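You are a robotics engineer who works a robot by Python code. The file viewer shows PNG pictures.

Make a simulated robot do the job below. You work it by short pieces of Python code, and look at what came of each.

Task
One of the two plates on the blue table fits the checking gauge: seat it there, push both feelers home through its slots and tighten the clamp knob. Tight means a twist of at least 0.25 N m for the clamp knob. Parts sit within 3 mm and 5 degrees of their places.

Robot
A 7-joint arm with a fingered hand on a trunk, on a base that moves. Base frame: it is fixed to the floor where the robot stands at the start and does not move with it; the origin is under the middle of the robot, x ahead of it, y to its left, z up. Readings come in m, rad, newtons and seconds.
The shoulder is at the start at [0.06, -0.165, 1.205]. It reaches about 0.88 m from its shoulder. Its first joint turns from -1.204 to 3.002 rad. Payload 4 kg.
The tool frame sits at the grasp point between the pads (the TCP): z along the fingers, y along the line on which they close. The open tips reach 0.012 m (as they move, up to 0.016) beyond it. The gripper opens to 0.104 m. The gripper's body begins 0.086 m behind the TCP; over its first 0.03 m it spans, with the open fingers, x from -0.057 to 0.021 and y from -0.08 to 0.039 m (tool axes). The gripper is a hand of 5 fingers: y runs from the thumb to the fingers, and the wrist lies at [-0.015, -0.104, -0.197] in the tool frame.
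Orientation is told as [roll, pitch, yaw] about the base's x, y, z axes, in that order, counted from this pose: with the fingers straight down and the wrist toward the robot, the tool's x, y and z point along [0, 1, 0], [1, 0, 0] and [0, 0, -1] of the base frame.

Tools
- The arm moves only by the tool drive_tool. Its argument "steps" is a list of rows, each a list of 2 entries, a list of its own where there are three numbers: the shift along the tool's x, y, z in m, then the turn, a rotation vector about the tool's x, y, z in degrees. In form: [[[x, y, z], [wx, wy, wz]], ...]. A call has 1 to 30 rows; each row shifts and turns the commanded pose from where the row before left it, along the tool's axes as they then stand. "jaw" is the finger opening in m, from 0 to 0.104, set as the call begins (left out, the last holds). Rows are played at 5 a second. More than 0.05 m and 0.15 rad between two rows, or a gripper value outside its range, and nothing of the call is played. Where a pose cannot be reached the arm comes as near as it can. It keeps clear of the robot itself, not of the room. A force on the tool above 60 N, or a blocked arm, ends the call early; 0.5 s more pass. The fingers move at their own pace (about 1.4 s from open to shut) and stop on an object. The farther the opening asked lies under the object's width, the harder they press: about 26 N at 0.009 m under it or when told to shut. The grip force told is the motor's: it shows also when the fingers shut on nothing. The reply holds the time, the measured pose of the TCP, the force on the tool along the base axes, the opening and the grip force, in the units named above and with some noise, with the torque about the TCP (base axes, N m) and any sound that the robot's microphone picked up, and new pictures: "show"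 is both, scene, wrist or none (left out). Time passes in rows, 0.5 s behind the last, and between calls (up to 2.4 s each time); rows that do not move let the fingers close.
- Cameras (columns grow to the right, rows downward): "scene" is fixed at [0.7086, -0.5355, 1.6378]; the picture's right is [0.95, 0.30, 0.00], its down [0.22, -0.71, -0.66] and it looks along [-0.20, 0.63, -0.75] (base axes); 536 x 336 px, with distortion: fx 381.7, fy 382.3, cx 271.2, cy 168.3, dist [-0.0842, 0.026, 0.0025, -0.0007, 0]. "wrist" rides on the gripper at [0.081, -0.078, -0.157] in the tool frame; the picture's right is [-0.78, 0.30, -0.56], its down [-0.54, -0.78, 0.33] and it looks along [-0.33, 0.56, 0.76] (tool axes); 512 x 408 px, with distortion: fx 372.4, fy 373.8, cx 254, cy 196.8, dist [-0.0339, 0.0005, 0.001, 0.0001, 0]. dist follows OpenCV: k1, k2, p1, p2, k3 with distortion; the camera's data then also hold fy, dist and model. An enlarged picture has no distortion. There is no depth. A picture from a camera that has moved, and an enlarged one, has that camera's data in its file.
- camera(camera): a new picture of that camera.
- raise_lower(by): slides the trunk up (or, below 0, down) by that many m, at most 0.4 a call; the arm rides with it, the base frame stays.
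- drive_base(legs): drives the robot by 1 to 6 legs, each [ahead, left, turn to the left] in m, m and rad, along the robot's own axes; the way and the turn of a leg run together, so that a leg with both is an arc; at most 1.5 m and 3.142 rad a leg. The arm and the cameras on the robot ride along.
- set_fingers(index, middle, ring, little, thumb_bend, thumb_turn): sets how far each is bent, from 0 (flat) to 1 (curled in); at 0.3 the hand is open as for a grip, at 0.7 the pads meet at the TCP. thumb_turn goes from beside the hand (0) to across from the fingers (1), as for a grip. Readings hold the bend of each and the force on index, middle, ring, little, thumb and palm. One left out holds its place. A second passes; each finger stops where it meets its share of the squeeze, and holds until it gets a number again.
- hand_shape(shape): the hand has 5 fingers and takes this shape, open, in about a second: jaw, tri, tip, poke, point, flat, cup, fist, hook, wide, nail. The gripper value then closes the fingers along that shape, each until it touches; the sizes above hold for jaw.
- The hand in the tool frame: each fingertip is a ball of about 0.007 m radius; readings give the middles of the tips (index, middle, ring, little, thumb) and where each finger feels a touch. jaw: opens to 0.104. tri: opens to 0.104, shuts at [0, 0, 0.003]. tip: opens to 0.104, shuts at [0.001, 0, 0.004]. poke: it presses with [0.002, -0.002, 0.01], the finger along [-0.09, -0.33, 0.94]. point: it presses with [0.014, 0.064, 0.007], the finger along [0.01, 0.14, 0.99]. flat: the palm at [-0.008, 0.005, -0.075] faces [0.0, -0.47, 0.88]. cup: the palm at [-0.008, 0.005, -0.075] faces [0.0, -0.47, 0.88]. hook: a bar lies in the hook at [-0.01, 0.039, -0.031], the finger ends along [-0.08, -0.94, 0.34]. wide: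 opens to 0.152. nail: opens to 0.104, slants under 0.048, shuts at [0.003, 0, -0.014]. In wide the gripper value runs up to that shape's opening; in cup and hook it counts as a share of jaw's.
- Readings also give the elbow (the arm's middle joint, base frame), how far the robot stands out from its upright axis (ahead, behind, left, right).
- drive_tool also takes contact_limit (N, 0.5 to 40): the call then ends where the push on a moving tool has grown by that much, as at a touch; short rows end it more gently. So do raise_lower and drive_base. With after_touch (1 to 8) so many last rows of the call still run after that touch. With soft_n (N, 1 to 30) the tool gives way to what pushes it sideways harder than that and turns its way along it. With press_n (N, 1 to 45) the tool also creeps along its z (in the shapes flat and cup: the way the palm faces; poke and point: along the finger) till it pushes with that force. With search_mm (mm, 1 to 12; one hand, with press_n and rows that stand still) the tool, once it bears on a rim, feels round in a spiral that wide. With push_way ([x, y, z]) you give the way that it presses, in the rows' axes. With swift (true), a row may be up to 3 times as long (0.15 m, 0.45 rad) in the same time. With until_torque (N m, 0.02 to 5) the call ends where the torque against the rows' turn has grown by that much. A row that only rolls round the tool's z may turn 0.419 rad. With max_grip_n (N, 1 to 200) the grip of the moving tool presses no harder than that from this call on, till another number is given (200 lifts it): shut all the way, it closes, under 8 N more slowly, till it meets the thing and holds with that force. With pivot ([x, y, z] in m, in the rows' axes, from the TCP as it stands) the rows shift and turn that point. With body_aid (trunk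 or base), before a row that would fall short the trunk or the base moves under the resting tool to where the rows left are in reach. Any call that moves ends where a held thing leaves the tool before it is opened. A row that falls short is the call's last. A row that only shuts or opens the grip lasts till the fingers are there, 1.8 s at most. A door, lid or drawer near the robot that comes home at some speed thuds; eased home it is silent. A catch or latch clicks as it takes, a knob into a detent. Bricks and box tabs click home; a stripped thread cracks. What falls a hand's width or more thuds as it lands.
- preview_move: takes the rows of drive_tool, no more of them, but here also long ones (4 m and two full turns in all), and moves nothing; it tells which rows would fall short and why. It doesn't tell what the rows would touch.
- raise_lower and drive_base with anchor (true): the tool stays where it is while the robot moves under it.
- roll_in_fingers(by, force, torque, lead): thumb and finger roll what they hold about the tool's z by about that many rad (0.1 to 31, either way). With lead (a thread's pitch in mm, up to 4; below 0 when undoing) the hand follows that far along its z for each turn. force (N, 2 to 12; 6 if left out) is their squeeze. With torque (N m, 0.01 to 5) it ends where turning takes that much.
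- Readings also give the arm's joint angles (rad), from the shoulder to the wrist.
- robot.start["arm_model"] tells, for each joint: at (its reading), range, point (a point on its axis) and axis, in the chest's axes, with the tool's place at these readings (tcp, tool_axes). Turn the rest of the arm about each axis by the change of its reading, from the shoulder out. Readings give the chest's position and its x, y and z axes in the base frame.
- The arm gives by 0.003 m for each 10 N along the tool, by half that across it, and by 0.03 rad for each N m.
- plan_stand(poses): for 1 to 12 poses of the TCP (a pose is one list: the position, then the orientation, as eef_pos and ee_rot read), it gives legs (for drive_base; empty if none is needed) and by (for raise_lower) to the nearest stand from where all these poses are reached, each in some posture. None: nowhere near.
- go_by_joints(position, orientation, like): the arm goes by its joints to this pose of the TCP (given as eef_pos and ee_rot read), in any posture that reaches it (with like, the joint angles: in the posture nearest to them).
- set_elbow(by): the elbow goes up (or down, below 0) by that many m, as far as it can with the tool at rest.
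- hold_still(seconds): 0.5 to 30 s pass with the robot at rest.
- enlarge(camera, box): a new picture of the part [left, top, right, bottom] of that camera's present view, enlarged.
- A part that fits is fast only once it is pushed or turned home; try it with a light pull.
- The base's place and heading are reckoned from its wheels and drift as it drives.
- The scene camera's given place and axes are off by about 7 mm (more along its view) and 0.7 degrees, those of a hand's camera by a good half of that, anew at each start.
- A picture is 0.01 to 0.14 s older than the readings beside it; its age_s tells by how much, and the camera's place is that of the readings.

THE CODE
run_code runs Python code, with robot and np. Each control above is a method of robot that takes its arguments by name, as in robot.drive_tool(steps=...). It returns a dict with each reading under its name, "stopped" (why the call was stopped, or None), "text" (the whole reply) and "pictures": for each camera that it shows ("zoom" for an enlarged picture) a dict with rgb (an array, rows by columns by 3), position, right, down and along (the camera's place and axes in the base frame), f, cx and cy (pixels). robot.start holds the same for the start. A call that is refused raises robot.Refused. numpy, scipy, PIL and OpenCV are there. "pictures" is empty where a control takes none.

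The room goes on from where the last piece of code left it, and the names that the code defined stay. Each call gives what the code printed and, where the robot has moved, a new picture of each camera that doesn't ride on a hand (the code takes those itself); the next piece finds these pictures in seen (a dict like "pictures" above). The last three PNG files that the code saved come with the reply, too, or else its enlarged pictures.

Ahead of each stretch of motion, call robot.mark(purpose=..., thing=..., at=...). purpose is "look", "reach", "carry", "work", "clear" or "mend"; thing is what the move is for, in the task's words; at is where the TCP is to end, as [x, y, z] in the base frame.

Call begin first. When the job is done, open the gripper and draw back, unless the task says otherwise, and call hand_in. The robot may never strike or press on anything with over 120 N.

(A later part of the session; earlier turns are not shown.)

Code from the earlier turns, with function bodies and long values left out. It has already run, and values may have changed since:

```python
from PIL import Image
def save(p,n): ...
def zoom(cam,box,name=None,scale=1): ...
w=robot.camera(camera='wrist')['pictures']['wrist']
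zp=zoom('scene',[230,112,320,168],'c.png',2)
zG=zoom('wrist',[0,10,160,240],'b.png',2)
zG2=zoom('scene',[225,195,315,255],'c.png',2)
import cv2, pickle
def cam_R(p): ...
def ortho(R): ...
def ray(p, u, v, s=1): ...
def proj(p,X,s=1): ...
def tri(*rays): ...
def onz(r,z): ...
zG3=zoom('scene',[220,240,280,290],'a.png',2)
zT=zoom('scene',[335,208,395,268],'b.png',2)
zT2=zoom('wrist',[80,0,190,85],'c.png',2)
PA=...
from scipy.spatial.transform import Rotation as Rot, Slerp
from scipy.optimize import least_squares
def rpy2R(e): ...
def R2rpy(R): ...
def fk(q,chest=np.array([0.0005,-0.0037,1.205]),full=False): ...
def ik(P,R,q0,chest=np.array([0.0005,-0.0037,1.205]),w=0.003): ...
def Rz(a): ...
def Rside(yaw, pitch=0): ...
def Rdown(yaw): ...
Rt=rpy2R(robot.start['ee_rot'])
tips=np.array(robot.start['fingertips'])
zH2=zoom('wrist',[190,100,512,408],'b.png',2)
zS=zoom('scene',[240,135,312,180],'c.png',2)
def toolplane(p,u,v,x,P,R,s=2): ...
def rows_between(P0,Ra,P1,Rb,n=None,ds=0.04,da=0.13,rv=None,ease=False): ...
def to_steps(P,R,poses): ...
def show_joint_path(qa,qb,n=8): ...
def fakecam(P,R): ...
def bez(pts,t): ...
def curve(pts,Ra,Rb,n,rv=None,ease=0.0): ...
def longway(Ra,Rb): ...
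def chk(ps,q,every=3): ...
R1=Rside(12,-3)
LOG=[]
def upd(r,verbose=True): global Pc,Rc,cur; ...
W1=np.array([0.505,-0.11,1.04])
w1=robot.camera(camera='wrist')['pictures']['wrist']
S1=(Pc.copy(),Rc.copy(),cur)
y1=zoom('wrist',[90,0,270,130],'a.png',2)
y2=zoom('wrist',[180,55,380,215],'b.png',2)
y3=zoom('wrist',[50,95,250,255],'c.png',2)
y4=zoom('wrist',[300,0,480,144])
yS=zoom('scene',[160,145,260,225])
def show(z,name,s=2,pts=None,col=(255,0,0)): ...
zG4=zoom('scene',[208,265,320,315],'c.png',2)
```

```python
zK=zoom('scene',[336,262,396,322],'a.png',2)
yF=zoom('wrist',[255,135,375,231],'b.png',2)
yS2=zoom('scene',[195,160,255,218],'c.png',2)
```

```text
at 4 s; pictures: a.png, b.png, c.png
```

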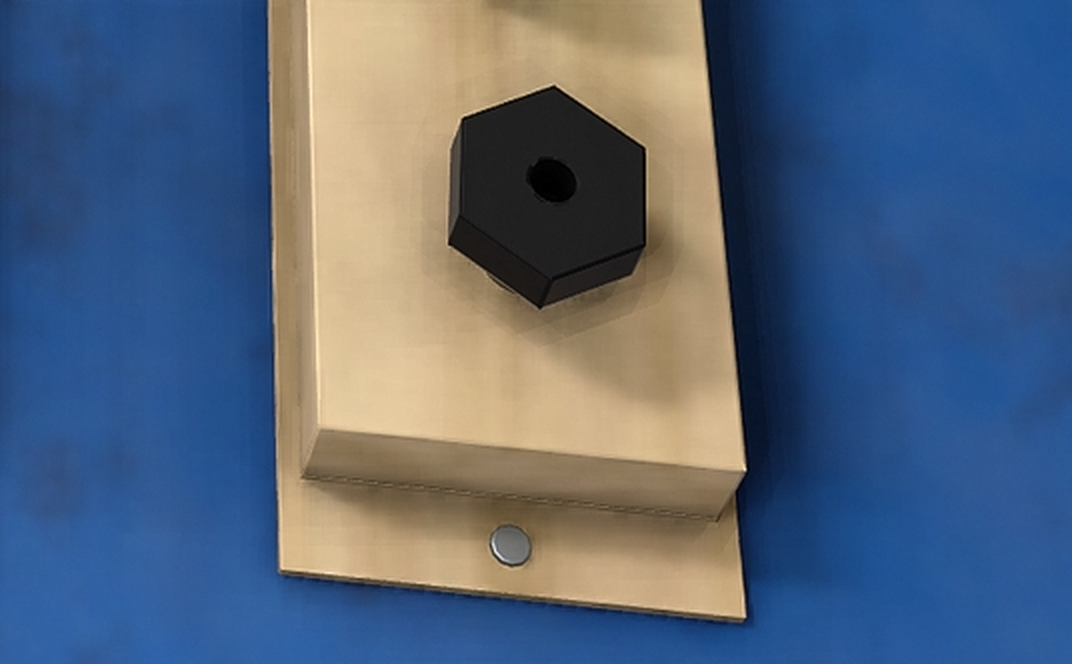

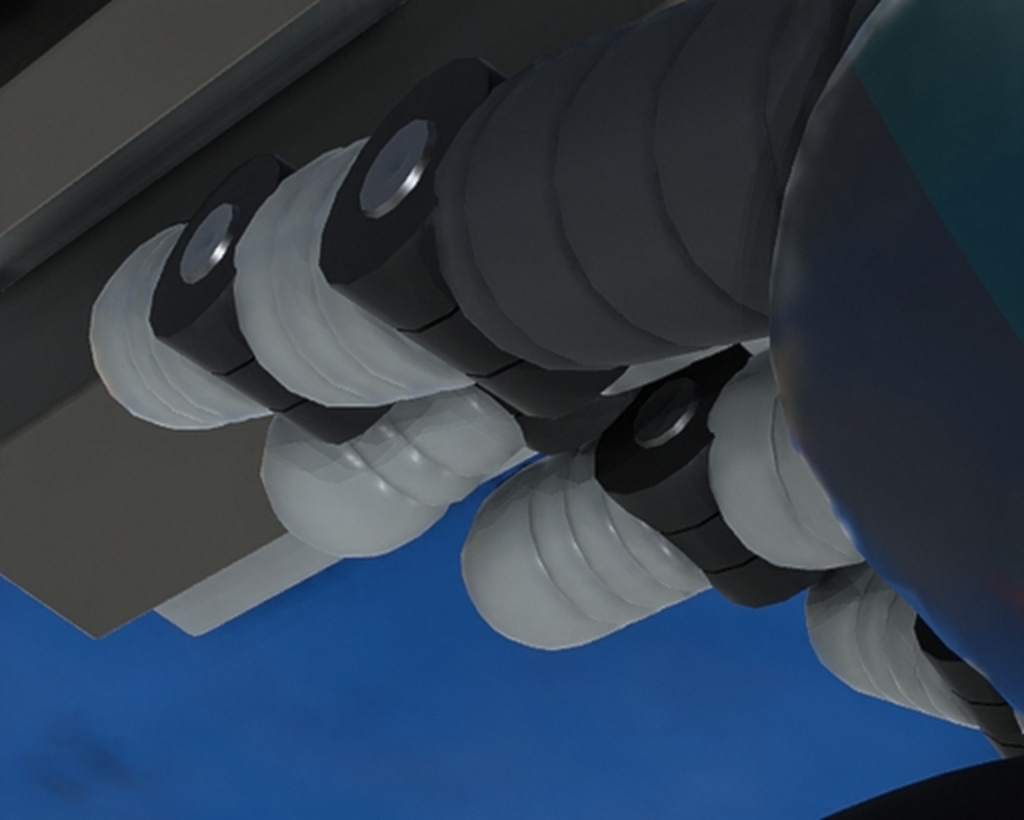

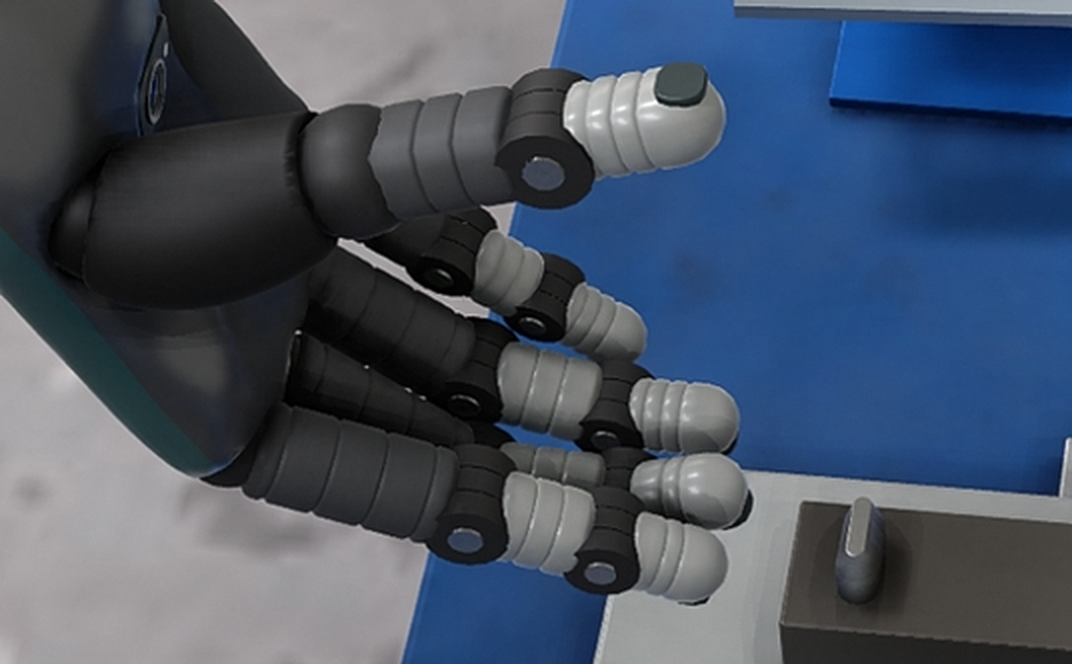

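```python
PAR={};PRI={}
def addp(n,v,sig=None):
    PAR[n]=np.atleast_1d(np.array(v,float))
    if sig is not None: PRI[n]=(PAR[n].copy(),np.broadcast_to(np.array(sig,float),PAR[n].shape).copy())
addp('scene',np.zeros(6),[0.005,0.005,0.008,0.008,0.008,0.008])
addp('wrist',np.zeros(6),[0.003,0.003,0.004,0.005,0.005,0.005])
PN=[0.0006]*3+[0.001]*3
addp('v0',np.zeros(6),PN);addp('v1',np.zeros(6),PN)
addp('t1',np.zeros(6),PN)
addp('G',[0.6225,-0.0923,11.5]); addp('Gz',[0.922,0.88,0.911,0.941])
addp('mid',[-0.108,0.016,-0.022,0.013]);addp('small',[-0.127,-0.059,-0.1,-0.062]);addp('far',[-0.108,0.016,0.042,0.07])
def gpt(P,u,v,z):
    g=P['G'];c,s=np.cos(np.radians(g[2])),np.sin(np.radians(g[2])); return np.array([g[0]+c*u-s*v,g[1]+s*u+c*v,z])
TOOLP={'t1':(S1[0],S1[1])}
CAM_T=np.array([0.0812,-0.078,-0.1567]); CAM_R=ortho((ortho(cam_R(w1))@S1[1]+ortho(cam_R(w))@Rt))
def point(P,n):
    if n=='stud': return gpt(P,0,0,P['Gz'][3])
    a=n.split(':')
    if a[0] in('mid','small','far'):
        b=P[a[0]];z=P['Gz'][1] if a[1][2]=='b' else (P['Gz'][2] if a[0]=='far' else P['Gz'][0])
        return gpt(P,b[1 if a[1][0]=='+' else 0],b[3 if a[1][1]=='+' else 2],z)
    if a[0] in CUSTOM: return CUSTOM[a[0]](P,a[1])
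    return P[n]
CUSTOM={}
def corr(P,p,view):
    R=ortho(cam_R(p));o=np.array(p['position'],float)
    if view=='s': c=P['scene']
    else:
        c=P['wrist']
        if view in P: d=P[view];o=o+d[:3];R=R@Rot.from_rotvec(d[3:]).as_matrix().T
    o=o+R.T@c[:3];R=Rot.from_rotvec(c[3:]).as_matrix()@R
    q=dict(p);q.update(position=o,right=R[0],down=R[1],along=R[2]);return q
OBS=[]
def obs(p,view,d,s=2,sig=1.5):
    for n,uv in d.items():
        OBS.append((p,view,n,np.array(uv,float),s,sig))
obs(zG,'v0',{'stud':(197,122),'mid:+-t':(270,156),'mid:--t':(103,455),'mid:--b':(95,518),'mid:++t':(155,96),'far:+-t':(57,68),'small:++t':(315,386),'small:-+t':(229,568),'small:+-t':(444,444),'small:--t':(372,623),'small:--b':(345,667),'small:-+b':(210,622),'bolt1':(529,546),'spot1':(536,478)})
obs(zG2,'s',{'stud':(803,360),'mid:+-t':(882,502),'mid:--t':(255,446),'mid:--b':(265,557),'mid:+-b':(871,612),'mid:++t':(892,348),'mid:-+t':(282,294),'far:+-t':(895,270),'far:--t':(274,214),'far:-+t':(295,97),'far:++t':(903,149)})
obs(zG3,'s',{'small:-+t':(311,139),'small:++t':(736,181),'small:--t':(264,375),'small:+-t':(703,419),'small:--b':(286,499),'small:+-b':(709,542)})
obs(zG4,'s',{'bolt1':(528,447),'spot1':(690,461)})
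obs(y1,'v1',{'small:--t':(565,16),'small:-+t':(864,277),'small:++t':(588,610),'small:+-t':(327,413),'small:-+b':(959,101),'bolt1':(194,41),'spot1':(176,200)})
obs(y2,'v1',{'mid:--t':(463,208),'mid:-+t':(642,359),'mid:+-t':(57,581),'mid:++t':(207,681),'mid:--b':(526,41),'mid:-+b':(688,185),'far:--b':(827,269),'far:+-t':(328,713),'far:++t':(442,792),'stud':(143,677)})
obs(zT2,'v0',{'knob':(682,143),'tr+-':(888,261),'tr--':(774,575),'screw':(828,531),'tb+-':(927,396),'h0':(660,42),'h1':(773,121),'h2':(795,223),'h3':(702,248),'h4':(586,168),'h5':(565,63)})
obs(y3,'v1',{'knob':(180,450),'tr--':(136,176),'tr+-':(61,334),'screw':(114,169),'tb+-':(47,233),'tr-+':(897,657),'h2':(102,402),'h3':(166,397),'h5':(257,498),'h0':(193,498)})
obs(zK,'s',{'knob':(552,180),'tr--':(319,428),'tr+-':(746,471),'screw':(510,544),'tb+-':(746,618),'h0':(646,148),'h1':(645,245),'h2':(551,279),'h3':(460,215),'h4':(462,118),'h5':(554,85)})
obs(zT,'s',{'tr-+':(306,94)})
def init_free():
    names={o[2] for o in OBS}
    for n in names:
        if n in PAR or ':' in n or n=='stud': continue
        rs=[ray(corr(PAR,o[0],o[1]),*o[3],o[4]) for o in OBS if o[2]==n]
        X,e=tri(*rs); addp(n,X); print(n,X,e)
init_free()
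```

```text
tr+- [ 0.8406 -0.1813  0.8814] [0.0036, 0.0025, 0.0031]
h3 [ 0.779  -0.1625  0.9121] [0.0042, 0.0031, 0.0033]
h0 [ 0.8107 -0.139   0.9122] [0.0039, 0.0028, 0.0037]
spot1 [ 0.632  -0.231   0.8564] [0.0047, 0.0032, 0.0035]
h2 [ 0.7969 -0.1702  0.9126] [0.0042, 0.0029, 0.0032]
h1 [ 0.8114 -0.1603  0.9174] [0.0029, 0.0029]
bolt1 [ 0.5985 -0.2422  0.8667] [0.0049, 0.0029, 0.0036]
tr-- [ 0.7626 -0.1969  0.8818] [0.004, 0.0029, 0.0029]
tr-+ [0.7224 0.0108 0.8779] [0.0032, 0.0032]
knob [ 0.7945 -0.1508  0.9126] [0.0042, 0.0031, 0.0035]
h4 [ 0.7751 -0.1455  0.9182] [0.0029, 0.0029]
tb+- [ 0.8479 -0.1979  0.8567] [0.0033, 0.0022, 0.0028]
screw [ 0.8029 -0.1982  0.8583] [0.0036, 0.0025, 0.0032]
h5 [ 0.7923 -0.1312  0.9123] [0.0044, 0.0031, 0.0037]
at 4 s; pictures: none, as the robot has not moved
```

```python
TIPS0=tips.copy()
def toolpose(P,n):
    p,r=TOOLP[n]; d=P[n]; return p+d[:3],Rot.from_rotvec(d[3:]).as_matrix()@r
def handpt(P,a):
    # 'state,name'
    st,n=a.split(','); p,r=toolpose(P,st); return p+r@P[n]
CUSTOM['H']=handpt
for i in range(5): addp('tip%d'%i,TIPS0[i],[0.0007,0.001,0.002])
addp('iDIP',[0.013,0.053,-0.015]);addp('iPIP',[0.014,0.047,-0.037]);addp('rDIP',[-0.02,0.055,-0.017]);addp('tIP',[0.009,-0.05,-0.02])
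# camera rigid in the tool frame
def incam(p):
    q=dict(p);q.update(position=CAM_T,right=CAM_R[0],down=CAM_R[1],along=CAM_R[2]);return q
obs(incam(yF),'tool',{'tip0':(180,338),'tip1':(357,463),'tip2':(552,560),'tip3':(875,625)},sig=5)
obs(incam(yF),'tool',{'iDIP':(205,243),'iPIP':(394,168),'rDIP':(662,412)},sig=3)
obs(incam(zH2),'tool',{'tip4':(224,756)},sig=5);obs(incam(zH2),'tool',{'tIP':(253,682)},sig=2)
obs(yS2,'s',{'H:t1,tip0':(690,566),'H:t1,tip1':(709,491),'H:t1,tip2':(704,418),'H:t1,tip3':(617,331),'H:t1,tip4':(678,117)},sig=3)
obs(yS2,'s',{'H:t1,iDIP':(600,573),'H:t1,iPIP':(464,540),'H:t1,rDIP':(603,438),'H:t1,tIP':(542,174)})
def fproj(q,X,s):
    c=(X-q['position'])@cam_R(q).T
    return (c[:2]/c[2]*q['f']+[q['cx'],q['cy']]+0.5)*s-0.5
EXTRA=[]
def solve(verbose=True,thr=3):
    keys=list(PAR);sz=[len(PAR[k]) for k in keys];ix=np.r_[0,np.cumsum(sz)]
    def un(x): return {k:x[ix[i]:ix[i+1]] for i,k in enumerate(keys)}
    def res(x):
        P=un(x);out=[];cache={}
        for p,view,n,uv,s,sig in OBS:
            k=(id(p),view)
            if k not in cache: cache[k]=corr(P,p,view)
            out.append((fproj(cache[k],point(P,n),s)-uv)/sig)
        for k,(m,sg) in PRI.items(): out.append((P[k]-m)/sg)
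        for f in EXTRA: out.append(np.atleast_1d(f(P)))
        return np.concatenate(out)
    x0=np.concatenate([PAR[k] for k in keys])
    s=least_squares(res,x0,loss='soft_l1',f_scale=2.0,x_scale='jac',max_nfev=25)
    PAR.update({k:v.copy() for k,v in un(s.x).items()})
    global SD
    SD=un(np.sqrt(np.diag(np.linalg.pinv(s.jac.T@s.jac))))
    r=s.fun[:2*len(OBS)].reshape(-1,2); print('rms',np.sqrt((r**2).mean()),'cost',s.cost)
    for o,e in zip(OBS,r):
        if np.abs(e).max()>thr: print('  out',o[1],o[2],e*o[5])
solve(thr=2)
for k in PAR: print(k,PAR[k],SD[k])
```

```text
rms 0.5088608085143735 cost 34.19414518776041
  out tool tip4 [  1.1404 -10.7645]
scene [ 0.0036  0.0045 -0.0041  0.0021  0.0025  0.0017] [0.0026 0.0019 0.003  0.0022 0.0031 0.0018]
wrist [-0.0055  0.0007 -0.004   0.001  -0.0065 -0.006 ] [0.0005 0.0004 0.0011 0.0012 0.0014 0.0024]
v0 [-0.0005  0.0004 -0.      0.      0.0002  0.0004] [0.0006 0.0006 0.0006 0.0009 0.001  0.001 ]
v1 [ 0.0007 -0.      0.0002  0.0006 -0.     -0.0002] [0.0005 0.0005 0.0005 0.001  0.001  0.0009]
t1 [-0.0002 -0.0004 -0.0002  0.0001  0.0001 -0.0001] [0.0006 0.0005 0.0006 0.001  0.001  0.001 ]
G [ 0.625  -0.0922 11.4048] [0.001  0.0007 0.1377]
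Gz [0.9106 0.8669 0.9    0.9314] [0.0012 0.0013 0.0013 0.0012]
mid [-0.108   0.0179 -0.0179  0.0178] [0.0006 0.0003 0.0003 0.0003]
small [-0.1271 -0.0573 -0.1002 -0.0583] [0.0006 0.0004 0.0005 0.0004]
far [-0.1137  0.0179  0.0447  0.0757] [0.0006 0.0004 0.0004 0.0005]
tr+- [ 0.8456 -0.1828  0.8783] [0.0018 0.0007 0.0014]
h3 [ 0.7835 -0.1638  0.9094] [0.0015 0.0007 0.0013]
h0 [ 0.8152 -0.1401  0.9098] [0.0017 0.0008 0.0013]
spot1 [ 0.6362 -0.2325  0.8507] [0.001  0.0006 0.0014]
h2 [ 0.8015 -0.1717  0.9098] [0.0016 0.0007 0.0013]
h1 [ 0.8174 -0.1597  0.9098] [0.0017 0.0007 0.0013]
bolt1 [ 0.6025 -0.2438  0.8608] [0.0009 0.0006 0.0014]
tr-- [ 0.7674 -0.1984  0.8782] [0.0015 0.0006 0.0014]
tr-+ [0.7256 0.0072 0.8783] [0.0014 0.0012 0.0014]
knob [ 0.799  -0.152   0.9101] [0.0016 0.0007 0.0013]
h4 [ 0.7807 -0.1444  0.9101] [0.0015 0.0007 0.0013]
tb+- [ 0.8531 -0.1995  0.8531] [0.0018 0.0007 0.0015]
screw [ 0.8079 -0.1997  0.8545] [0.0016 0.0007 0.0015]
h5 [ 0.7967 -0.1323  0.9099] [0.0016 0.0007 0.0013]
tip0 [0.0061 0.0586 0.0039] [0.0005 0.0006 0.0008]
tip1 [-0.011   0.0592  0.0044] [0.0005 0.0006 0.0008]
tip2 [-0.028   0.0596  0.0011] [0.0005 0.0007 0.0008]
tip3 [-0.0433  0.0563 -0.0176] [0.0005 0.0007 0.0008]
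tip4 [-0.0002 -0.0602  0.0027] [0.0005 0.0008 0.0009]
iDIP [ 0.0144  0.0528 -0.0116] [0.0004 0.0006 0.0007]
iPIP [ 0.0163  0.0441 -0.0357] [0.0004 0.0006 0.0007]
rDIP [-0.0211  0.0607 -0.0171] [0.0005 0.0007 0.0008]
tIP [ 0.01   -0.0538 -0.0184] [0.0005 0.0007 0.0008]
at 4 s; pictures: none, as the robot has not moved
```

```python
def cray(p,view,u,v,s=2): return ray(corr(PAR,p,view),u,v,s)
def toG(X):
    g=PAR['G'];return Rz(-g[2])@(np.array(X)-[g[0],g[1],0])
def G(u,v,z): return gpt(PAR,u,v,z)
def rectify(p,view,z,origin,yaw,ur,vr,res=0.0002):
    q=corr(PAR,p,view) if view else p
    us=np.arange(ur[0],ur[1],res);vs=np.arange(vr[1],vr[0],-res)
    U,V=np.meshgrid(us,vs);X=np.stack([U,V,0*U],-1).reshape(-1,3)@Rz(yaw).T+[origin[0],origin[1],z]
    uv=proj(q,X).reshape(U.shape+(2,)).astype(np.float32)
    return cv2.remap(p['rgb'],uv[...,0],uv[...,1],cv2.INTER_CUBIC),us,vs
def darkblob(p,view,z,origin,yaw,c,half,thr=None,res=0.0001):
    im,us,vs=rectify(p,view,z,origin,yaw,(c[0]-half[0],c[0]+half[0]),(c[1]-half[1],c[1]+half[1]),res)
    g=cv2.GaussianBlur(im.astype(float).mean(2),(0,0),1.5)
    border=np.median(np.r_[g[0],g[-1],g[:,0],g[:,-1]]);t=border*(thr or 0.8)
    m=(g<t).astype(np.uint8);n,lab,st,ce=cv2.connectedComponentsWithStats(m);k=1+st[1:,4].argmax();x,y,ww,hh,_=st[k]
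    return np.array([us[x],us[x+ww-1],vs[y+hh-1],vs[y]])
g=PAR['G'];zt=PAR['Gz'][0]
for p,vw in ((zG2,'s'),(y2,'v1'),(zG,'v0')):
    b=darkblob(p,vw,zt,g,g[2],(-0.071,0),(0.032,0.012));print('long',b,(b[0]+b[1])/2,(b[2]+b[3])/2)
for p,vw in ((zG3,'s'),(y1,'v1'),(zG,'v0')):
    b=darkblob(p,vw,zt,g,g[2],(-0.092,-0.079),(0.015,0.019));print('short',b,(b[0]+b[1])/2,(b[2]+b[3])/2)
for z in (0.915,0.92): print('pin top',z,toG(onz(cray(zG2,'s',351,121),z)))
print('pin base front',toG(onz(cray(zG2,'s',348,194),0.9)))
for z in (0.905,0.91,0.915):
    X={k:onz(cray(zp,'s',*v),z-0.0106 if k[0]=='f' or 'fl' in k else z) for k,v in PA.items()}
    sl=(X['slotL']+X['slotR'])/2;d=X['hole']-sl;yaw=np.degrees(np.arctan2(*(X['st_xp']-X['st_xm'])[[1,0]]))
    print(z,'yaw',yaw,'hole',X['hole'],{k:(Rz(-yaw)@(v-X['hole']))[:2] for k,v in X.items()})
```

```text
long [-0.0981 -0.0467 -0.0054  0.0052] -0.07239999999999912 -9.999999999992654e-05
long [-0.0973 -0.0469 -0.0053  0.0052] -0.07209999999999911 -4.999999999992684e-05
long [-0.0976 -0.0468 -0.0052  0.0054] -0.07219999999999911 0.00010000000000007225
short [-0.099  -0.0862 -0.092  -0.0642] -0.09259999999999959 -0.07810000000000052
short [-0.0981 -0.0864 -0.092  -0.0644] -0.09224999999999958 -0.07820000000000052
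short [-0.0984 -0.0864 -0.0921 -0.0643] -0.09239999999999958 -0.07820000000000052
pin top 0.915 [-0.0989  0.0598  0.915 ]
pin top 0.92 [-0.0982  0.0562  0.92  ]
pin base front [-0.0989  0.0515  0.9   ]
0.905 yaw 15.424333368142825 hole [0.5398 0.2251 0.905 ] {'c_fl_xm': array([-0.1359,  0.081 ]), 'c_fl_xp': array([0.0314, 0.0811]), 'st_xm': array([-0.1358,  0.0321]), 'st_xp': array([0.0313, 0.0321]), 'ch1': array([ 0.0312, -0.0304]), 'ch2': array([-0.05, -0.11]), 'c_xm': array([-0.136 , -0.1097]), 'slotL': array([-0.0982, -0.0006]), 'slotR': array([-0.0465, -0.0002]), 'hole': array([0., 0.]), 's1': array([-0.119 , -0.0783]), 's2': array([-0.0927, -0.0783]), 's3': array([-0.0717, -0.0785]), 'f1': array([-0.1187,  0.0608]), 'f2': array([-0.0995,  0.0611]), 'f3': array([-0.0414,  0.0609]), 'f4': array([-0.0223,  0.0608]), 'f5': array([0.0139, 0.0609])}
0.91 yaw 15.424333368142802 hole [0.541  0.2199 0.91  ] {'c_fl_xm': array([-0.135 ,  0.0806]), 'c_fl_xp': array([0.0312, 0.0806]), 'st_xm': array([-0.1349,  0.0318]), 'st_xp': array([0.0311, 0.0318]), 'ch1': array([ 0.031 , -0.0302]), 'ch2': array([-0.0496, -0.1093]), 'c_xm': array([-0.1351, -0.1089]), 'slotL': array([-0.0976, -0.0006]), 'slotR': array([-0.0462, -0.0002]), 'hole': array([0., 0.]), 's1': array([-0.1182, -0.0777]), 's2': array([-0.0921, -0.0778]), 's3': array([-0.0712, -0.078 ]), 'f1': array([-0.1179,  0.0605]), 'f2': array([-0.0988,  0.0608]), 'f3': array([-0.0411,  0.0605]), 'f4': array([-0.0221,  0.0604]), 'f5': array([0.0138, 0.0606])}
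0.915 yaw 15.424333368142777 hole [0.5421 0.2147 0.915 ] {'c_fl_xm': array([-0.134 ,  0.0801]), 'c_fl_xp': array([0.031 , 0.0801]), 'st_xm': array([-0.1339,  0.0316]), 'st_xp': array([0.0309, 0.0316]), 'ch1': array([ 0.0308, -0.03  ]), 'ch2': array([-0.0493, -0.1085]), 'c_xm': array([-0.1342, -0.1082]), 'slotL': array([-0.0969, -0.0006]), 'slotR': array([-0.0458, -0.0002]), 'hole': array([0., 0.]), 's1': array([-0.1174, -0.0772]), 's2': array([-0.0914, -0.0772]), 's3': array([-0.0707, -0.0774]), 'f1': array([-0.117 ,  0.0601]), 'f2': array([-0.0982,  0.0604]), 'f3': array([-0.0408,  0.0602]), 'f4': array([-0.022 ,  0.0601]), 'f5': array([0.0137, 0.0602])}
at 4 s; pictures: none, as the robot has not moved
```

```python
PH=np.array([0.5405,0.222]);PY=15.42;PZ=0.908
def PL(u,v,z): return np.r_[PH,0]+Rz(PY)@[u,v,0]+[0,0,z]
def toPL(X): return Rz(-PY)@(np.array(X)-np.r_[PH,0])
print('stand base',toPL(onz(cray(zS,'s',161,495),0.856)),toPL(onz(cray(zS,'s',804,545),0.856)),'col',toPL(onz(cray(zS,'s',768,381),0.856)),'tab',toPL(onz(cray(zS,'s',943,289),0.857)),toPL(onz(cray(zS,'s',947,203),0.857)))
W2=PL(-0.168,-0.028,0.932);R2=Rside(PY,0);print(W2)
ps2=curve([Pc,[0.48,0.03,1.04],[0.385,0.08,1.0],W2],Rc,R2,11,ease=0.3)
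chk(ps2,np.array(cur['joint angles']),1)
st=to_steps(Pc,Rc,ps2);print([round(np.linalg.norm(s[0]),3) for s in st]);print(robot.preview_move(steps=st)['text'])
print(proj(fakecam(W2,R2),np.array([PL(-.135,-.109,PZ),PL(-.135,.03,PZ),PL(0,0,PZ),PL(-.05,-.109,PZ),PL(.031,.08,PZ)])).round())
```

```text
stand base [-0.1169 -0.091   0.856 ] [ 0.0021 -0.0991  0.856 ] col [-0.0045 -0.0583  0.856 ] tab [ 0.0289 -0.0341  0.857 ] [ 0.0302 -0.011   0.857 ]
[0.386  0.1503 0.932 ]
    0 [ 1.0445  0.904  -1.2311  2.4541  0.475  -1.4475 -1.9145] 0.0 elbow [ 0.2574 -0.4203  1.0993] low [ 0.5072 -0.0849  0.9729]
    1 [ 1.0471  0.79   -1.2659  2.4571  0.4217 -1.5462 -1.8742] 0.0 elbow [ 0.2814 -0.393   1.0853] low [ 0.4978 -0.0549  0.9708]
    2 [ 1.0425  0.6744 -1.3099  2.4561  0.3605 -1.6412 -1.8343] 0.0 elbow [ 0.3018 -0.3621  1.071 ] low [ 0.4852 -0.025   0.9665]
    3 [ 1.0303  0.5626 -1.3624  2.4492  0.2927 -1.7271 -1.7965] 0.0 elbow [ 0.3171 -0.3298  1.0566] low [0.4701 0.0037 0.9599]
    4 [ 1.011   0.4589 -1.4221  2.4344  0.2206 -1.799  -1.762 ] 0.0 elbow [ 0.3268 -0.2979  1.0422] low [0.4536 0.0303 0.9507]
    5 [ 0.9866  0.3666 -1.4858  2.4096  0.1483 -1.8528 -1.731 ] 0.0 elbow [ 0.3312 -0.2683  1.0286] low [0.4372 0.0547 0.9392]
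    6 [ 0.9595  0.2876 -1.5487  2.3734  0.0807 -1.8859 -1.7034] 0.0 elbow [ 0.3314 -0.2424  1.016 ] low [0.4225 0.0769 0.9257]
    7 [ 0.9323  0.2224 -1.6058  2.3262  0.0221 -1.8981 -1.6789] 0.0 elbow [ 0.3289 -0.2207  1.0051] low [0.4106 0.0972 0.9107]
    8 [ 0.9072  0.1699 -1.6534  2.2701 -0.0249 -1.8917 -1.6576] 0.0 elbow [ 0.3252 -0.203   0.9961] low [0.4024 0.1157 0.8952]
    9 [ 0.8859  0.1283 -1.6896  2.2088 -0.0597 -1.8711 -1.6397] 0.0 elbow [ 0.3212 -0.189   0.9891] low [0.3982 0.1325 0.8799]
    10 [ 0.8692  0.0958 -1.715   2.1475 -0.0836 -1.8424 -1.6253] 0.0 elbow [ 0.3176 -0.178   0.9839] low [0.3972 0.1472 0.866 ]
[np.float64(0.029), np.float64(0.032), np.float64(0.033), np.float64(0.033), np.float64(0.033), np.float64(0.032), np.float64(0.03), np.float64(0.028), np.float64(0.026), np.float64(0.023), np.float64(0.02)]
every row is in reach
fingertips at the last pose, as now bent (base frame): [[0.391, 0.144, 0.873], [0.387, 0.161, 0.872], [0.379, 0.176, 0.872], [0.357, 0.186, 0.874], [0.388, 0.15, 0.99]]
[[116. 166.]
 [303. 284.]
 [183. 291.]
 [ 84. 213.]
 [234. 330.]]
at 4 s; pictures: scene
```

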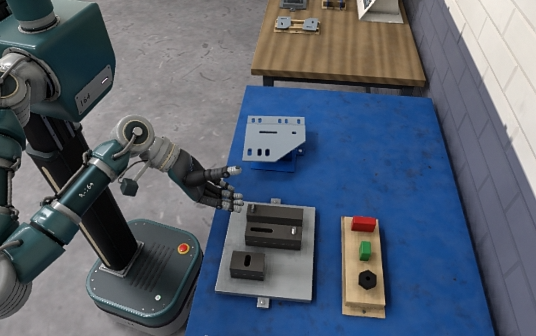

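```python
r=upd(robot.drive_tool(steps=st,jaw=0.052)); CMD=(W2.copy(),R2.copy())
w2=robot.camera(camera='wrist')['pictures']['wrist']; S2=(Pc.copy(),Rc.copy(),cur)
print(W2-Pc,Rot.from_matrix(Rc@R2.T).as_rotvec())
pp=[PL(-.1354,-.1093,PZ),PL(-.1354,.032,PZ),PL(0,0,PZ),PL(-.0498,-.1095,PZ),PL(.0311,.0808,PZ-.0106),PL(-.0924,-.078,PZ)]
x1=zoom('wrist',[70,140,270,300]);show(corr(PAR,x1,'x'),'a.png',2,pp)
x2=zoom('wrist',[160,160,380,336]);show(corr(PAR,x2,'x'),'b.png',2,pp)
x3=zoom('scene',[190,110,280,170]);show(corr(PAR,x3,'s'),'c.png',2,[Pc+Rc@t for t in np.array(cur['fingertips'])])
```

```text
clock: 7.1
eef_pos: [0.3844, 0.1503, 0.9308]
ee_rot: [0.873, 1.564, -2.002]
contact_force: [0.1, 0.1, -0.6]
ft_torque: [0.01, -0.01, -0.02]
grip_width: 0.0513
grip_force: 0.1
shape: jaw
bend: [0.5, 0.5, 0.5, 0.5, 0.5, 1.0]
finger forces: [0.0, 0.0, 0.0, 0.0, 0.0, 0.0]
fingertips: [[0.0063, 0.0329, 0.0038], [-0.0106, 0.0327, 0.004], [-0.0271, 0.0326, 0.0002], [-0.0429, 0.0348, -0.0122], [-0.0002, -0.0344, 0.0033]]
joint angles: [0.895, 0.082, -1.742, 2.143, -0.061, -1.861, -1.593]
elbow: [0.3242, -0.1706, 0.9886]
joints allow a turn about the tool's z of: [1.745, -0.175]
trunk travel left (down, up): [-0.7, 0.21]
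robot x, y, heading: [-0.0007, -0.001, -0.0]
stands out: [0.406, 0.24, 0.24, 0.245]
chest position: [0.0021, -0.0007, 1.2055]
chest axes: [[1.0, 0.0, -0.0018], [0.0, 1.0, 0.0008], [0.0018, -0.0008, 1.0]]
[0.0016 0.     0.0012] [-0.0062  0.0028 -0.0025]
at 7 s; pictures: scene, a.png, b.png, c.png
```

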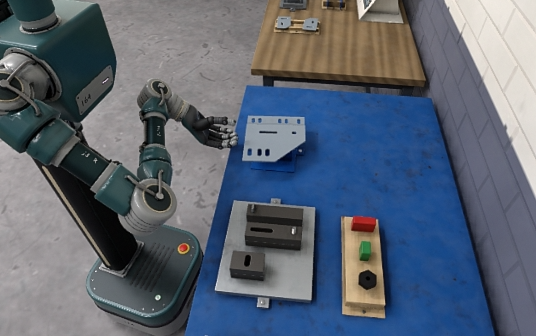

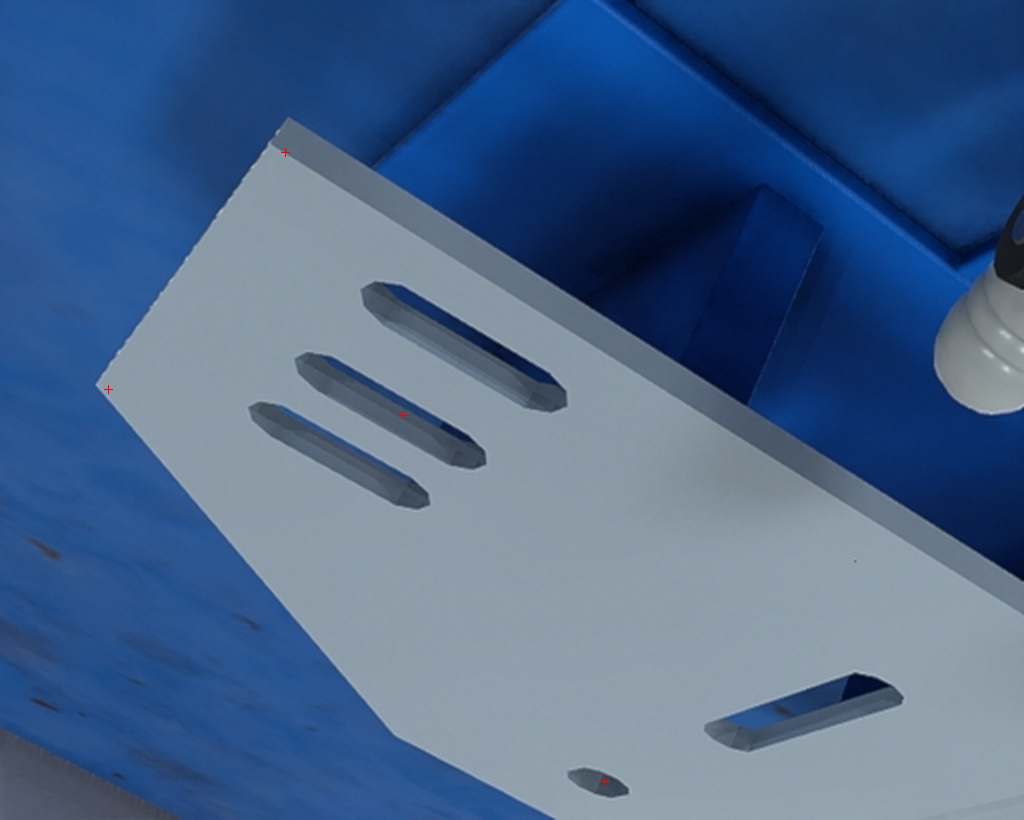

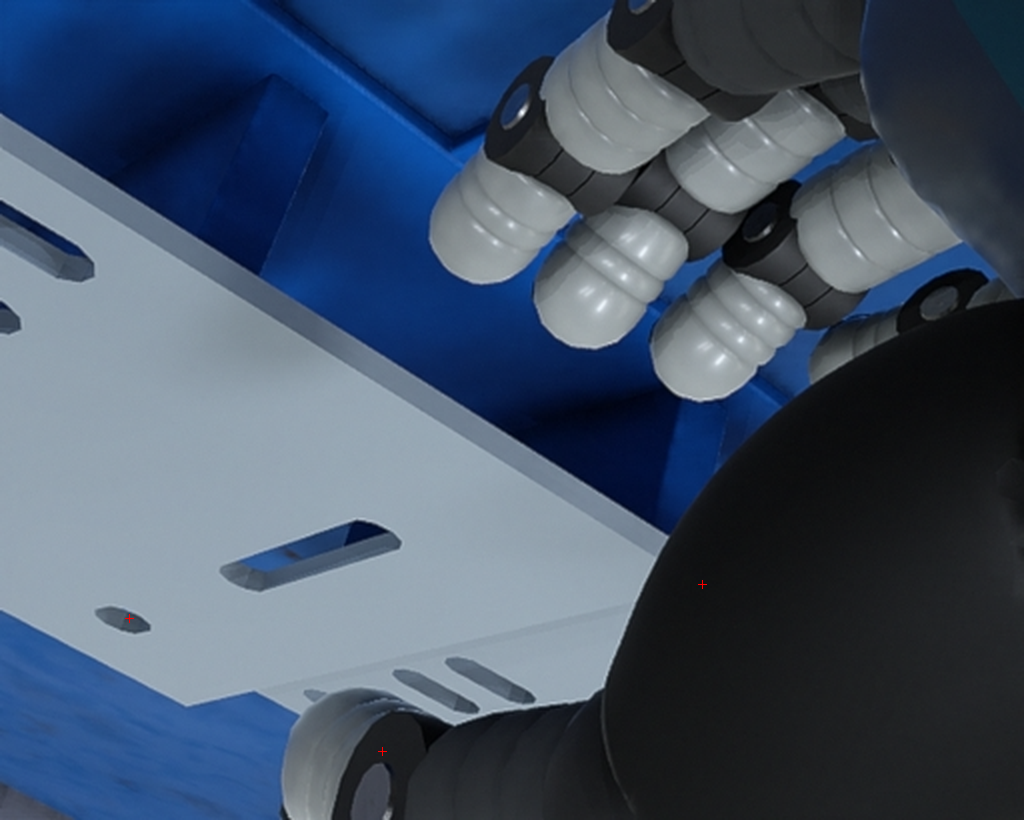

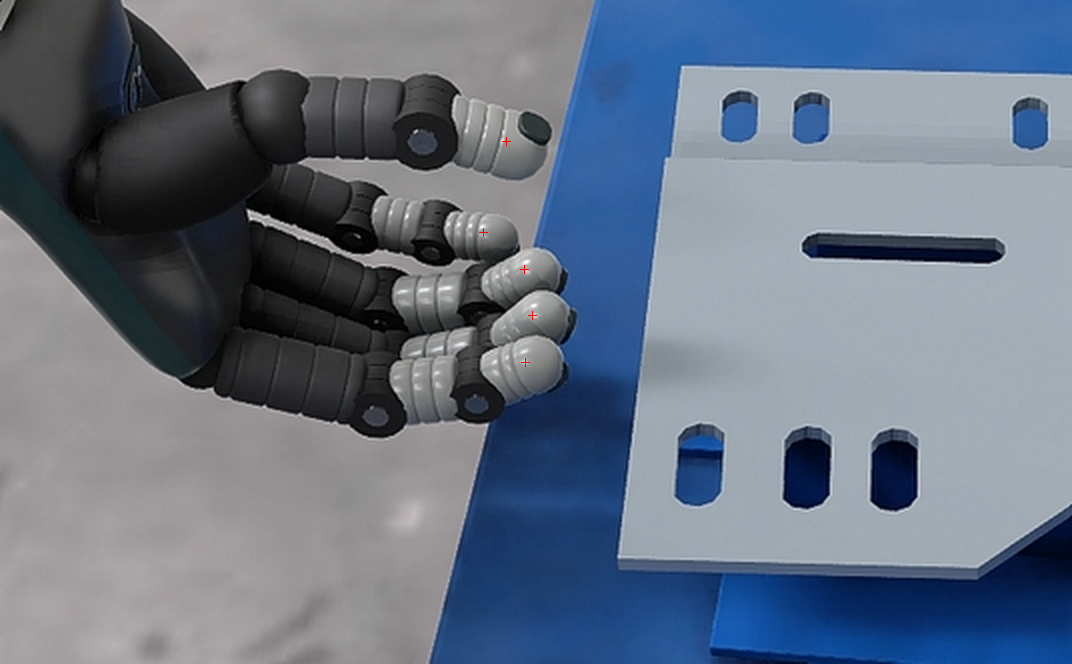

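```python
addp('v2',np.zeros(6),PN);addp('t2',np.zeros(6),PN);TOOLP['t2']=(S2[0],S2[1])
addp('PLp',[PH[0],PH[1],PY,PZ]);addp('PLt',[0.004]);addp('PLf',[0.0106],[0.0005])
addp('PLe',[-0.1354,0.0311,-0.1093,0.0808,0.032,-0.0498,-0.0303]) # u0,u1,v0,v1,vstep,ch2u,ch1v
addp('PLh',[-0.1185,-0.0924,-0.0714,-0.0781,-0.099,0.0607,-0.0722],[1,0.0003,1,0.0003,1,1,0.0003])
def plate_local(P,n):
    e=P['PLe'];h=P['PLh'];f=-P['PLf'][0]
    return np.array({'c_xm':(e[0],e[2],0),'c_xm_b':(e[0],e[2],-P['PLt'][0]),'ch2':(e[5],e[2],0),'ch2_b':(e[5],e[2],-P['PLt'][0]),'ch1':(e[1],e[6],0),'st_xm':(e[0],e[4],0),'st_xp':(e[1],e[4],0),'c_fl_xm':(e[0],e[3],f),'c_fl_xp':(e[1],e[3],f),
      'hole':(0,0,0),'s1':(h[0],h[3],0),'s2':(h[1],h[3],0),'s3':(h[2],h[3],0),'f2':(h[4],h[5],f),'slot':(h[6],0,0)}[n],float)
CUSTOM['PA']=lambda P,n: np.r_[P['PLp'][:2],P['PLp'][3]]+Rz(P['PLp'][2])@plate_local(P,n)
obs(zp,'s',{'PA:'+k:PA[k] for k in ('c_xm','ch2','ch1','st_xm','st_xp','c_fl_xm','c_fl_xp','hole','s1','s2','s3','f2')});obs(zp,'s',{'PA:slot':(456,241),'PA:c_xm_b':(150,585),'PA:ch2_b':(537,597)})
obs(x1,'v2',{'PA:c_xm':(270,143),'PA:c_xm_b':(289,117),'PA:ch2':(96,385),'PA:ch1':(395,736),'PA:hole':(598,782),'PA:s1':(463,346),'PA:s2':(389,410),'PA:s3':(338,455)},sig=2)
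obs(x2,'v2',{'PA:st_xp':(188,706)},sig=2)
for i in range(5): addp('tq%d'%i,np.array(cur['fingertips'][i]),[0.0007,0.0007,0.001])
addp('iDIP2',[0.0144,0.04,-0.012]);addp('iPIP2',[0.016,0.04,-0.036]);addp('tIP2',[0.01,-0.04,-0.018])
obs(incam(x2),'tool',{'tq0':(481,232),'tq1':(589,294),'tq2':(702,349)},sig=4);obs(incam(x2),'tool',{'iDIP2':(514,104),'tIP2':(372,797)},sig=3)
obs(x3,'s',{'H:t2,tq0':(534,364),'H:t2,tq1':(542,317),'H:t2,tq2':(534,274),'H:t2,tq3':(496,235),'H:t2,tq4':(515,146)},sig=2.5)
obs(x3,'s',{'H:t2,iDIP2':(476,403),'H:t2,tIP2':(422,141),'H:t2,iPIP2':(376,415)})
PRI['iPIP2']=(np.array([0.0165,0.04,-0.036]),np.array([0.001,1,1]))
solve(thr=2)
for k in ('scene','wrist','v0','v1','v2','t1','t2','G','Gz','PLp','PLt','PLe','PLh','iDIP2','iPIP2','tIP2'): print(k,PAR[k],SD[k])
PH=PAR['PLp'][:2].copy();PY=PAR['PLp'][2];PZ=PAR['PLp'][3]
for uv in ((275,75),(326,115),(679,392),(726,418)): print('rib',toPL(onz(cray(x2,'v2',*uv),0.856)))
print('tab',toPL(onz(cray(x2,'v2',452,145),0.856)))
```

```text
rms 0.47875601108985333 cost 42.232797644735996
  out tool tip4 [  0.6391 -11.5575]
scene [ 0.0054  0.0048 -0.0044  0.0015  0.0059  0.0039] [0.002  0.0015 0.0022 0.0016 0.002  0.0014]
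wrist [-0.0056  0.0009 -0.0044  0.     -0.0078 -0.0031] [0.0004 0.0004 0.0008 0.001  0.0012 0.0016]
v0 [-0.0007  0.0004  0.      0.0001  0.0002  0.0007] [0.0006 0.0006 0.0005 0.0009 0.001  0.001 ]
v1 [ 0.0004 -0.0002  0.0003  0.0009 -0.0002  0.0001] [0.0005 0.0005 0.0005 0.001  0.001  0.0009]
v2 [ 0.0003  0.0005  0.0002  0.      0.     -0.0001] [0.0006 0.0005 0.0005 0.0009 0.0009 0.0009]
t1 [-0.0004 -0.0005 -0.0002  0.0002  0.0002 -0.    ] [0.0005 0.0005 0.0006 0.001  0.001  0.001 ]
t2 [ 0.0003 -0.0001 -0.0003 -0.0001 -0.     -0.0001] [0.0005 0.0005 0.0005 0.001  0.001  0.001 ]
G [ 0.6242 -0.0923 11.5798] [0.0008 0.0007 0.1016]
Gz [0.9109 0.8672 0.9003 0.9317] [0.001  0.0012 0.0011 0.001 ]
PLp [ 0.5389  0.2205 15.5696  0.9095] [0.0007 0.0007 0.1099 0.0007]
PLt [0.004] [0.0002]
PLe [-0.1353  0.0309 -0.1093  0.0807  0.0321 -0.0497 -0.0299] [0.0003 0.0004 0.0003 0.0008 0.0004 0.0003 0.0004]
PLh [-0.1184 -0.0923 -0.0712 -0.0782 -0.0992  0.0609 -0.0722] [0.0004 0.0003 0.0004 0.0002 0.0005 0.0009 0.0003]
iDIP2 [ 0.0148  0.0391 -0.0103] [0.0005 0.0006 0.0006]
iPIP2 [ 0.0165  0.0425 -0.0356] [0.001  0.0012 0.0007]
tIP2 [ 0.0087 -0.0421 -0.0174] [0.0005 0.0005 0.0006]
rib [-0.1065 -0.0494  0.856 ]
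rib [-0.1054 -0.0385  0.856 ]
rib [-0.0961  0.048   0.856 ]
rib [-0.0976  0.0584  0.856 ]
tab [-0.1179 -0.0213  0.856 ]
at 7 s; pictures: none, as the robot has not moved
```

```python
q=corr(PAR,x3,'s');P2_,R2_=toolpose(PAR,'t2')
print('ring pip',toolplane(q,380,322,-0.019,P2_,R2_),'ring dip',toolplane(q,477,310,-0.02,P2_,R2_),'mid phal',toolplane(q,410,350,-0.011,P2_,R2_),toolplane(q,470,345,-0.011,P2_,R2_))
r=upd(robot.set_fingers(little=0.4,thumb_bend=0.8))
x4=zoom('scene',[195,118,255,156]);show(corr(PAR,x4,'s'),'a.png',2,[Pc+Rc@t for t in np.array(cur['fingertips'])])
x5=zoom('wrist',[200,150,400,310]);show(x5,'b.png',2)
```

```text
ring pip [-0.019   0.0444 -0.0394] ring dip [-0.02    0.04   -0.0141] mid phal [-0.011   0.0463 -0.0308] [-0.011   0.0438 -0.0152]
clock: 8.0
eef_pos: [0.3846, 0.1503, 0.931]
ee_rot: [0.82, 1.564, -2.056]
contact_force: [0.1, 0.7, -0.1]
mean force: [-0.21, -0.11, -0.08]
ft_torque: [0.01, 0.05, 0.02]
grip_width: 0.0097
grip_force: 0.2
shape: fingers
bend: [0.5, 0.5, 0.5, 0.42, 0.81, 1.0]
finger forces: [0.0, 0.0, 0.1, 0.0, 0.0, 0.0]
fingertips: [[0.0063, 0.0329, 0.0038], [-0.0106, 0.0327, 0.004], [-0.0271, 0.0326, 0.0002], [-0.0417, 0.0461, -0.0133], [0.0058, 0.0106, -0.0049]]
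joint angles: [0.895, 0.082, -1.74, 2.145, -0.061, -1.861, -1.595]
elbow: [0.3267, -0.1723, 0.9877]
trunk travel left (down, up): [-0.7, 0.21]
robot x, y, heading: [-0.0007, -0.001, -0.0]
stands out: [0.406, 0.24, 0.24, 0.246]
chest position: [0.0021, -0.0006, 1.2055]
chest axes: [[1.0, 0.0, -0.0018], [0.0, 1.0, 0.0007], [0.0018, -0.0007, 1.0]]
at 8 s; pictures: scene, a.png, b.png
```

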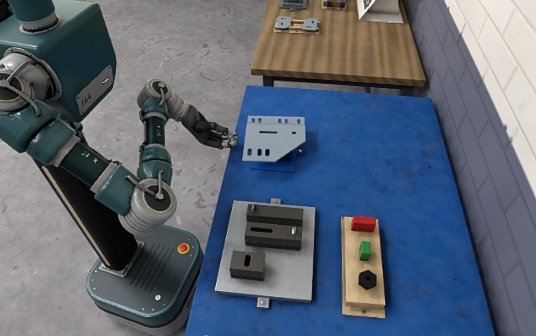

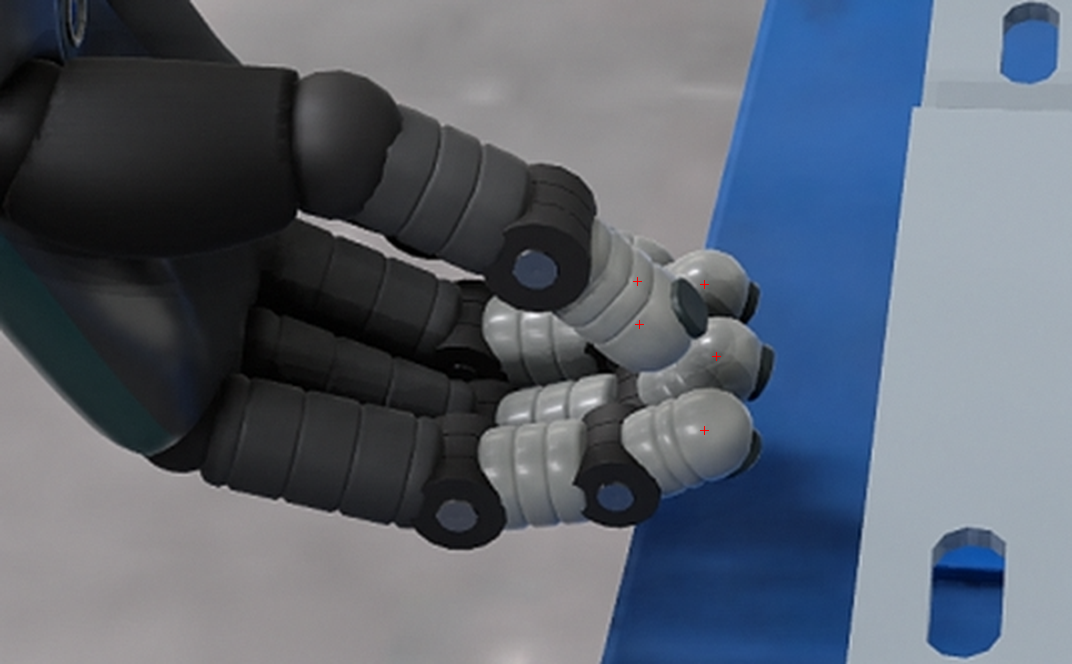

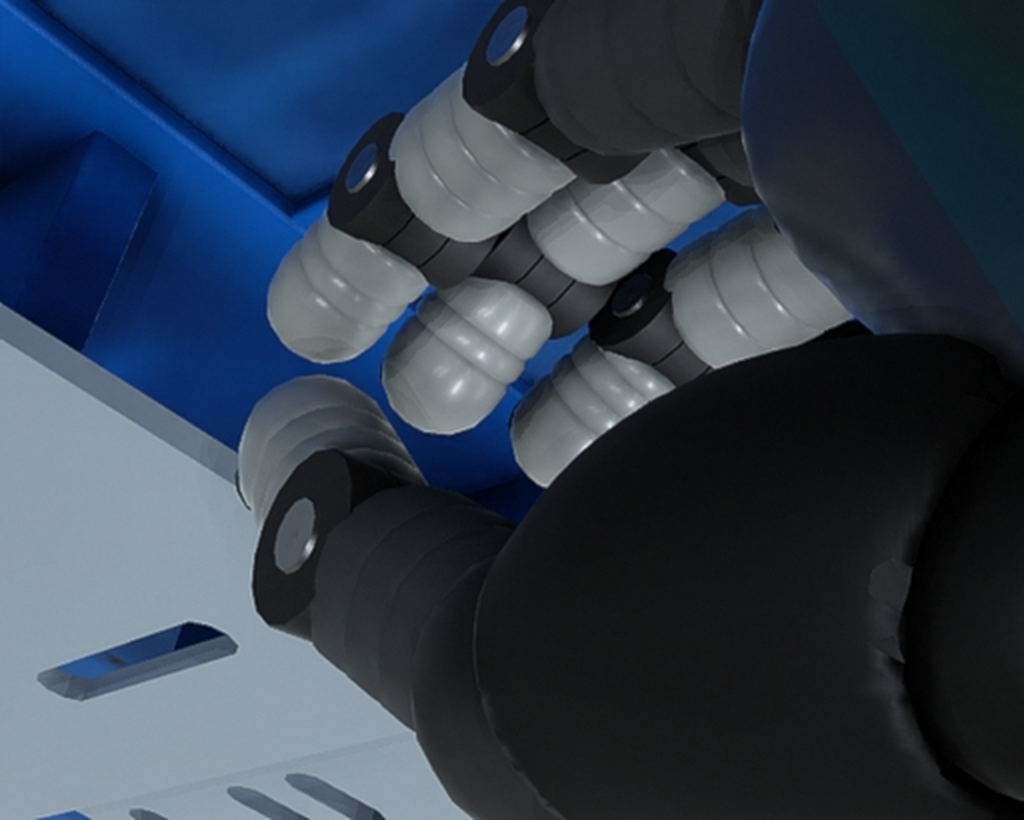

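```python
Pg=PL(-0.1205,-0.037,PZ-0.002+0.017);Rg=Rside(PY,0)
robot.mark(purpose='reach',thing='plate',at=list(Pg))
r=upd(robot.set_fingers(thumb_bend=0.745),False);print(cur['fingertips'],toPL(Pc))
ps=curve([Pc,PL(-0.162,-0.037,Pg[2]),PL(-0.15,-0.037,Pg[2]),Pg],Rc,Rg,6,ease=0.4)
r=upd(robot.drive_tool(steps=to_steps(Pc,Rc,ps),contact_limit=4))
print(toPL(Pc),toPL(Pg),Rot.from_matrix(Rc@Rg.T).as_rotvec())
x4=zoom('scene',[215,125,275,163]);show(corr(PAR,x4,'s'),'a.png',2,[Pc+Rc@t for t in np.array(cur['fingertips'])])
x5=zoom('wrist',[160,150,380,326]);show(x5,'b.png',2)
```

```text
[[0.0063, 0.0329, 0.0038], [-0.0106, 0.0327, 0.004], [-0.0271, 0.0326, 0.0002], [-0.0419, 0.044, -0.0127], [0.0045, 0.0004, 0.0008]] [-0.1674 -0.0262  0.931 ]
clock: 11.4
eef_pos: [0.4337, 0.1521, 0.9261]
ee_rot: [-1.009, 1.57, 2.401]
contact_force: [0.1, 0.0, 0.3]
ft_torque: [-0.01, 0.04, 0.01]
grip_width: 0.0181
grip_force: 0.0
shape: fingers
bend: [0.5, 0.5, 0.5, 0.42, 0.77, 1.0]
finger forces: [0.1, 0.0, 0.0, 0.1, 0.0, 0.0]
fingertips: [[0.0063, 0.0329, 0.0038], [-0.0106, 0.0327, 0.004], [-0.0271, 0.0326, 0.0002], [-0.0418, 0.0446, -0.0127], [0.0045, 0.0004, 0.0008]]
joint angles: [0.941, 0.133, -1.686, 2.061, -0.007, -1.712, -1.621]
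elbow: [0.3344, -0.1891, 0.9996]
joints allow a turn about the tool's z of: [2.443, -0.524]
trunk travel left (down, up): [-0.7, 0.21]
robot x, y, heading: [-0.0007, -0.001, -0.0]
stands out: [0.451, 0.24, 0.24, 0.258]
chest position: [0.0024, -0.0007, 1.2055]
chest axes: [[1.0, 0.0, -0.0021], [0.0, 1.0, 0.0007], [0.0021, -0.0007, 1.0]]
[-0.1197 -0.0377  0.9261] [-0.1205 -0.037   0.9245] [ 0.0005  0.0006 -0.0033]
at 11 s; pictures: scene, a.png, b.png
```

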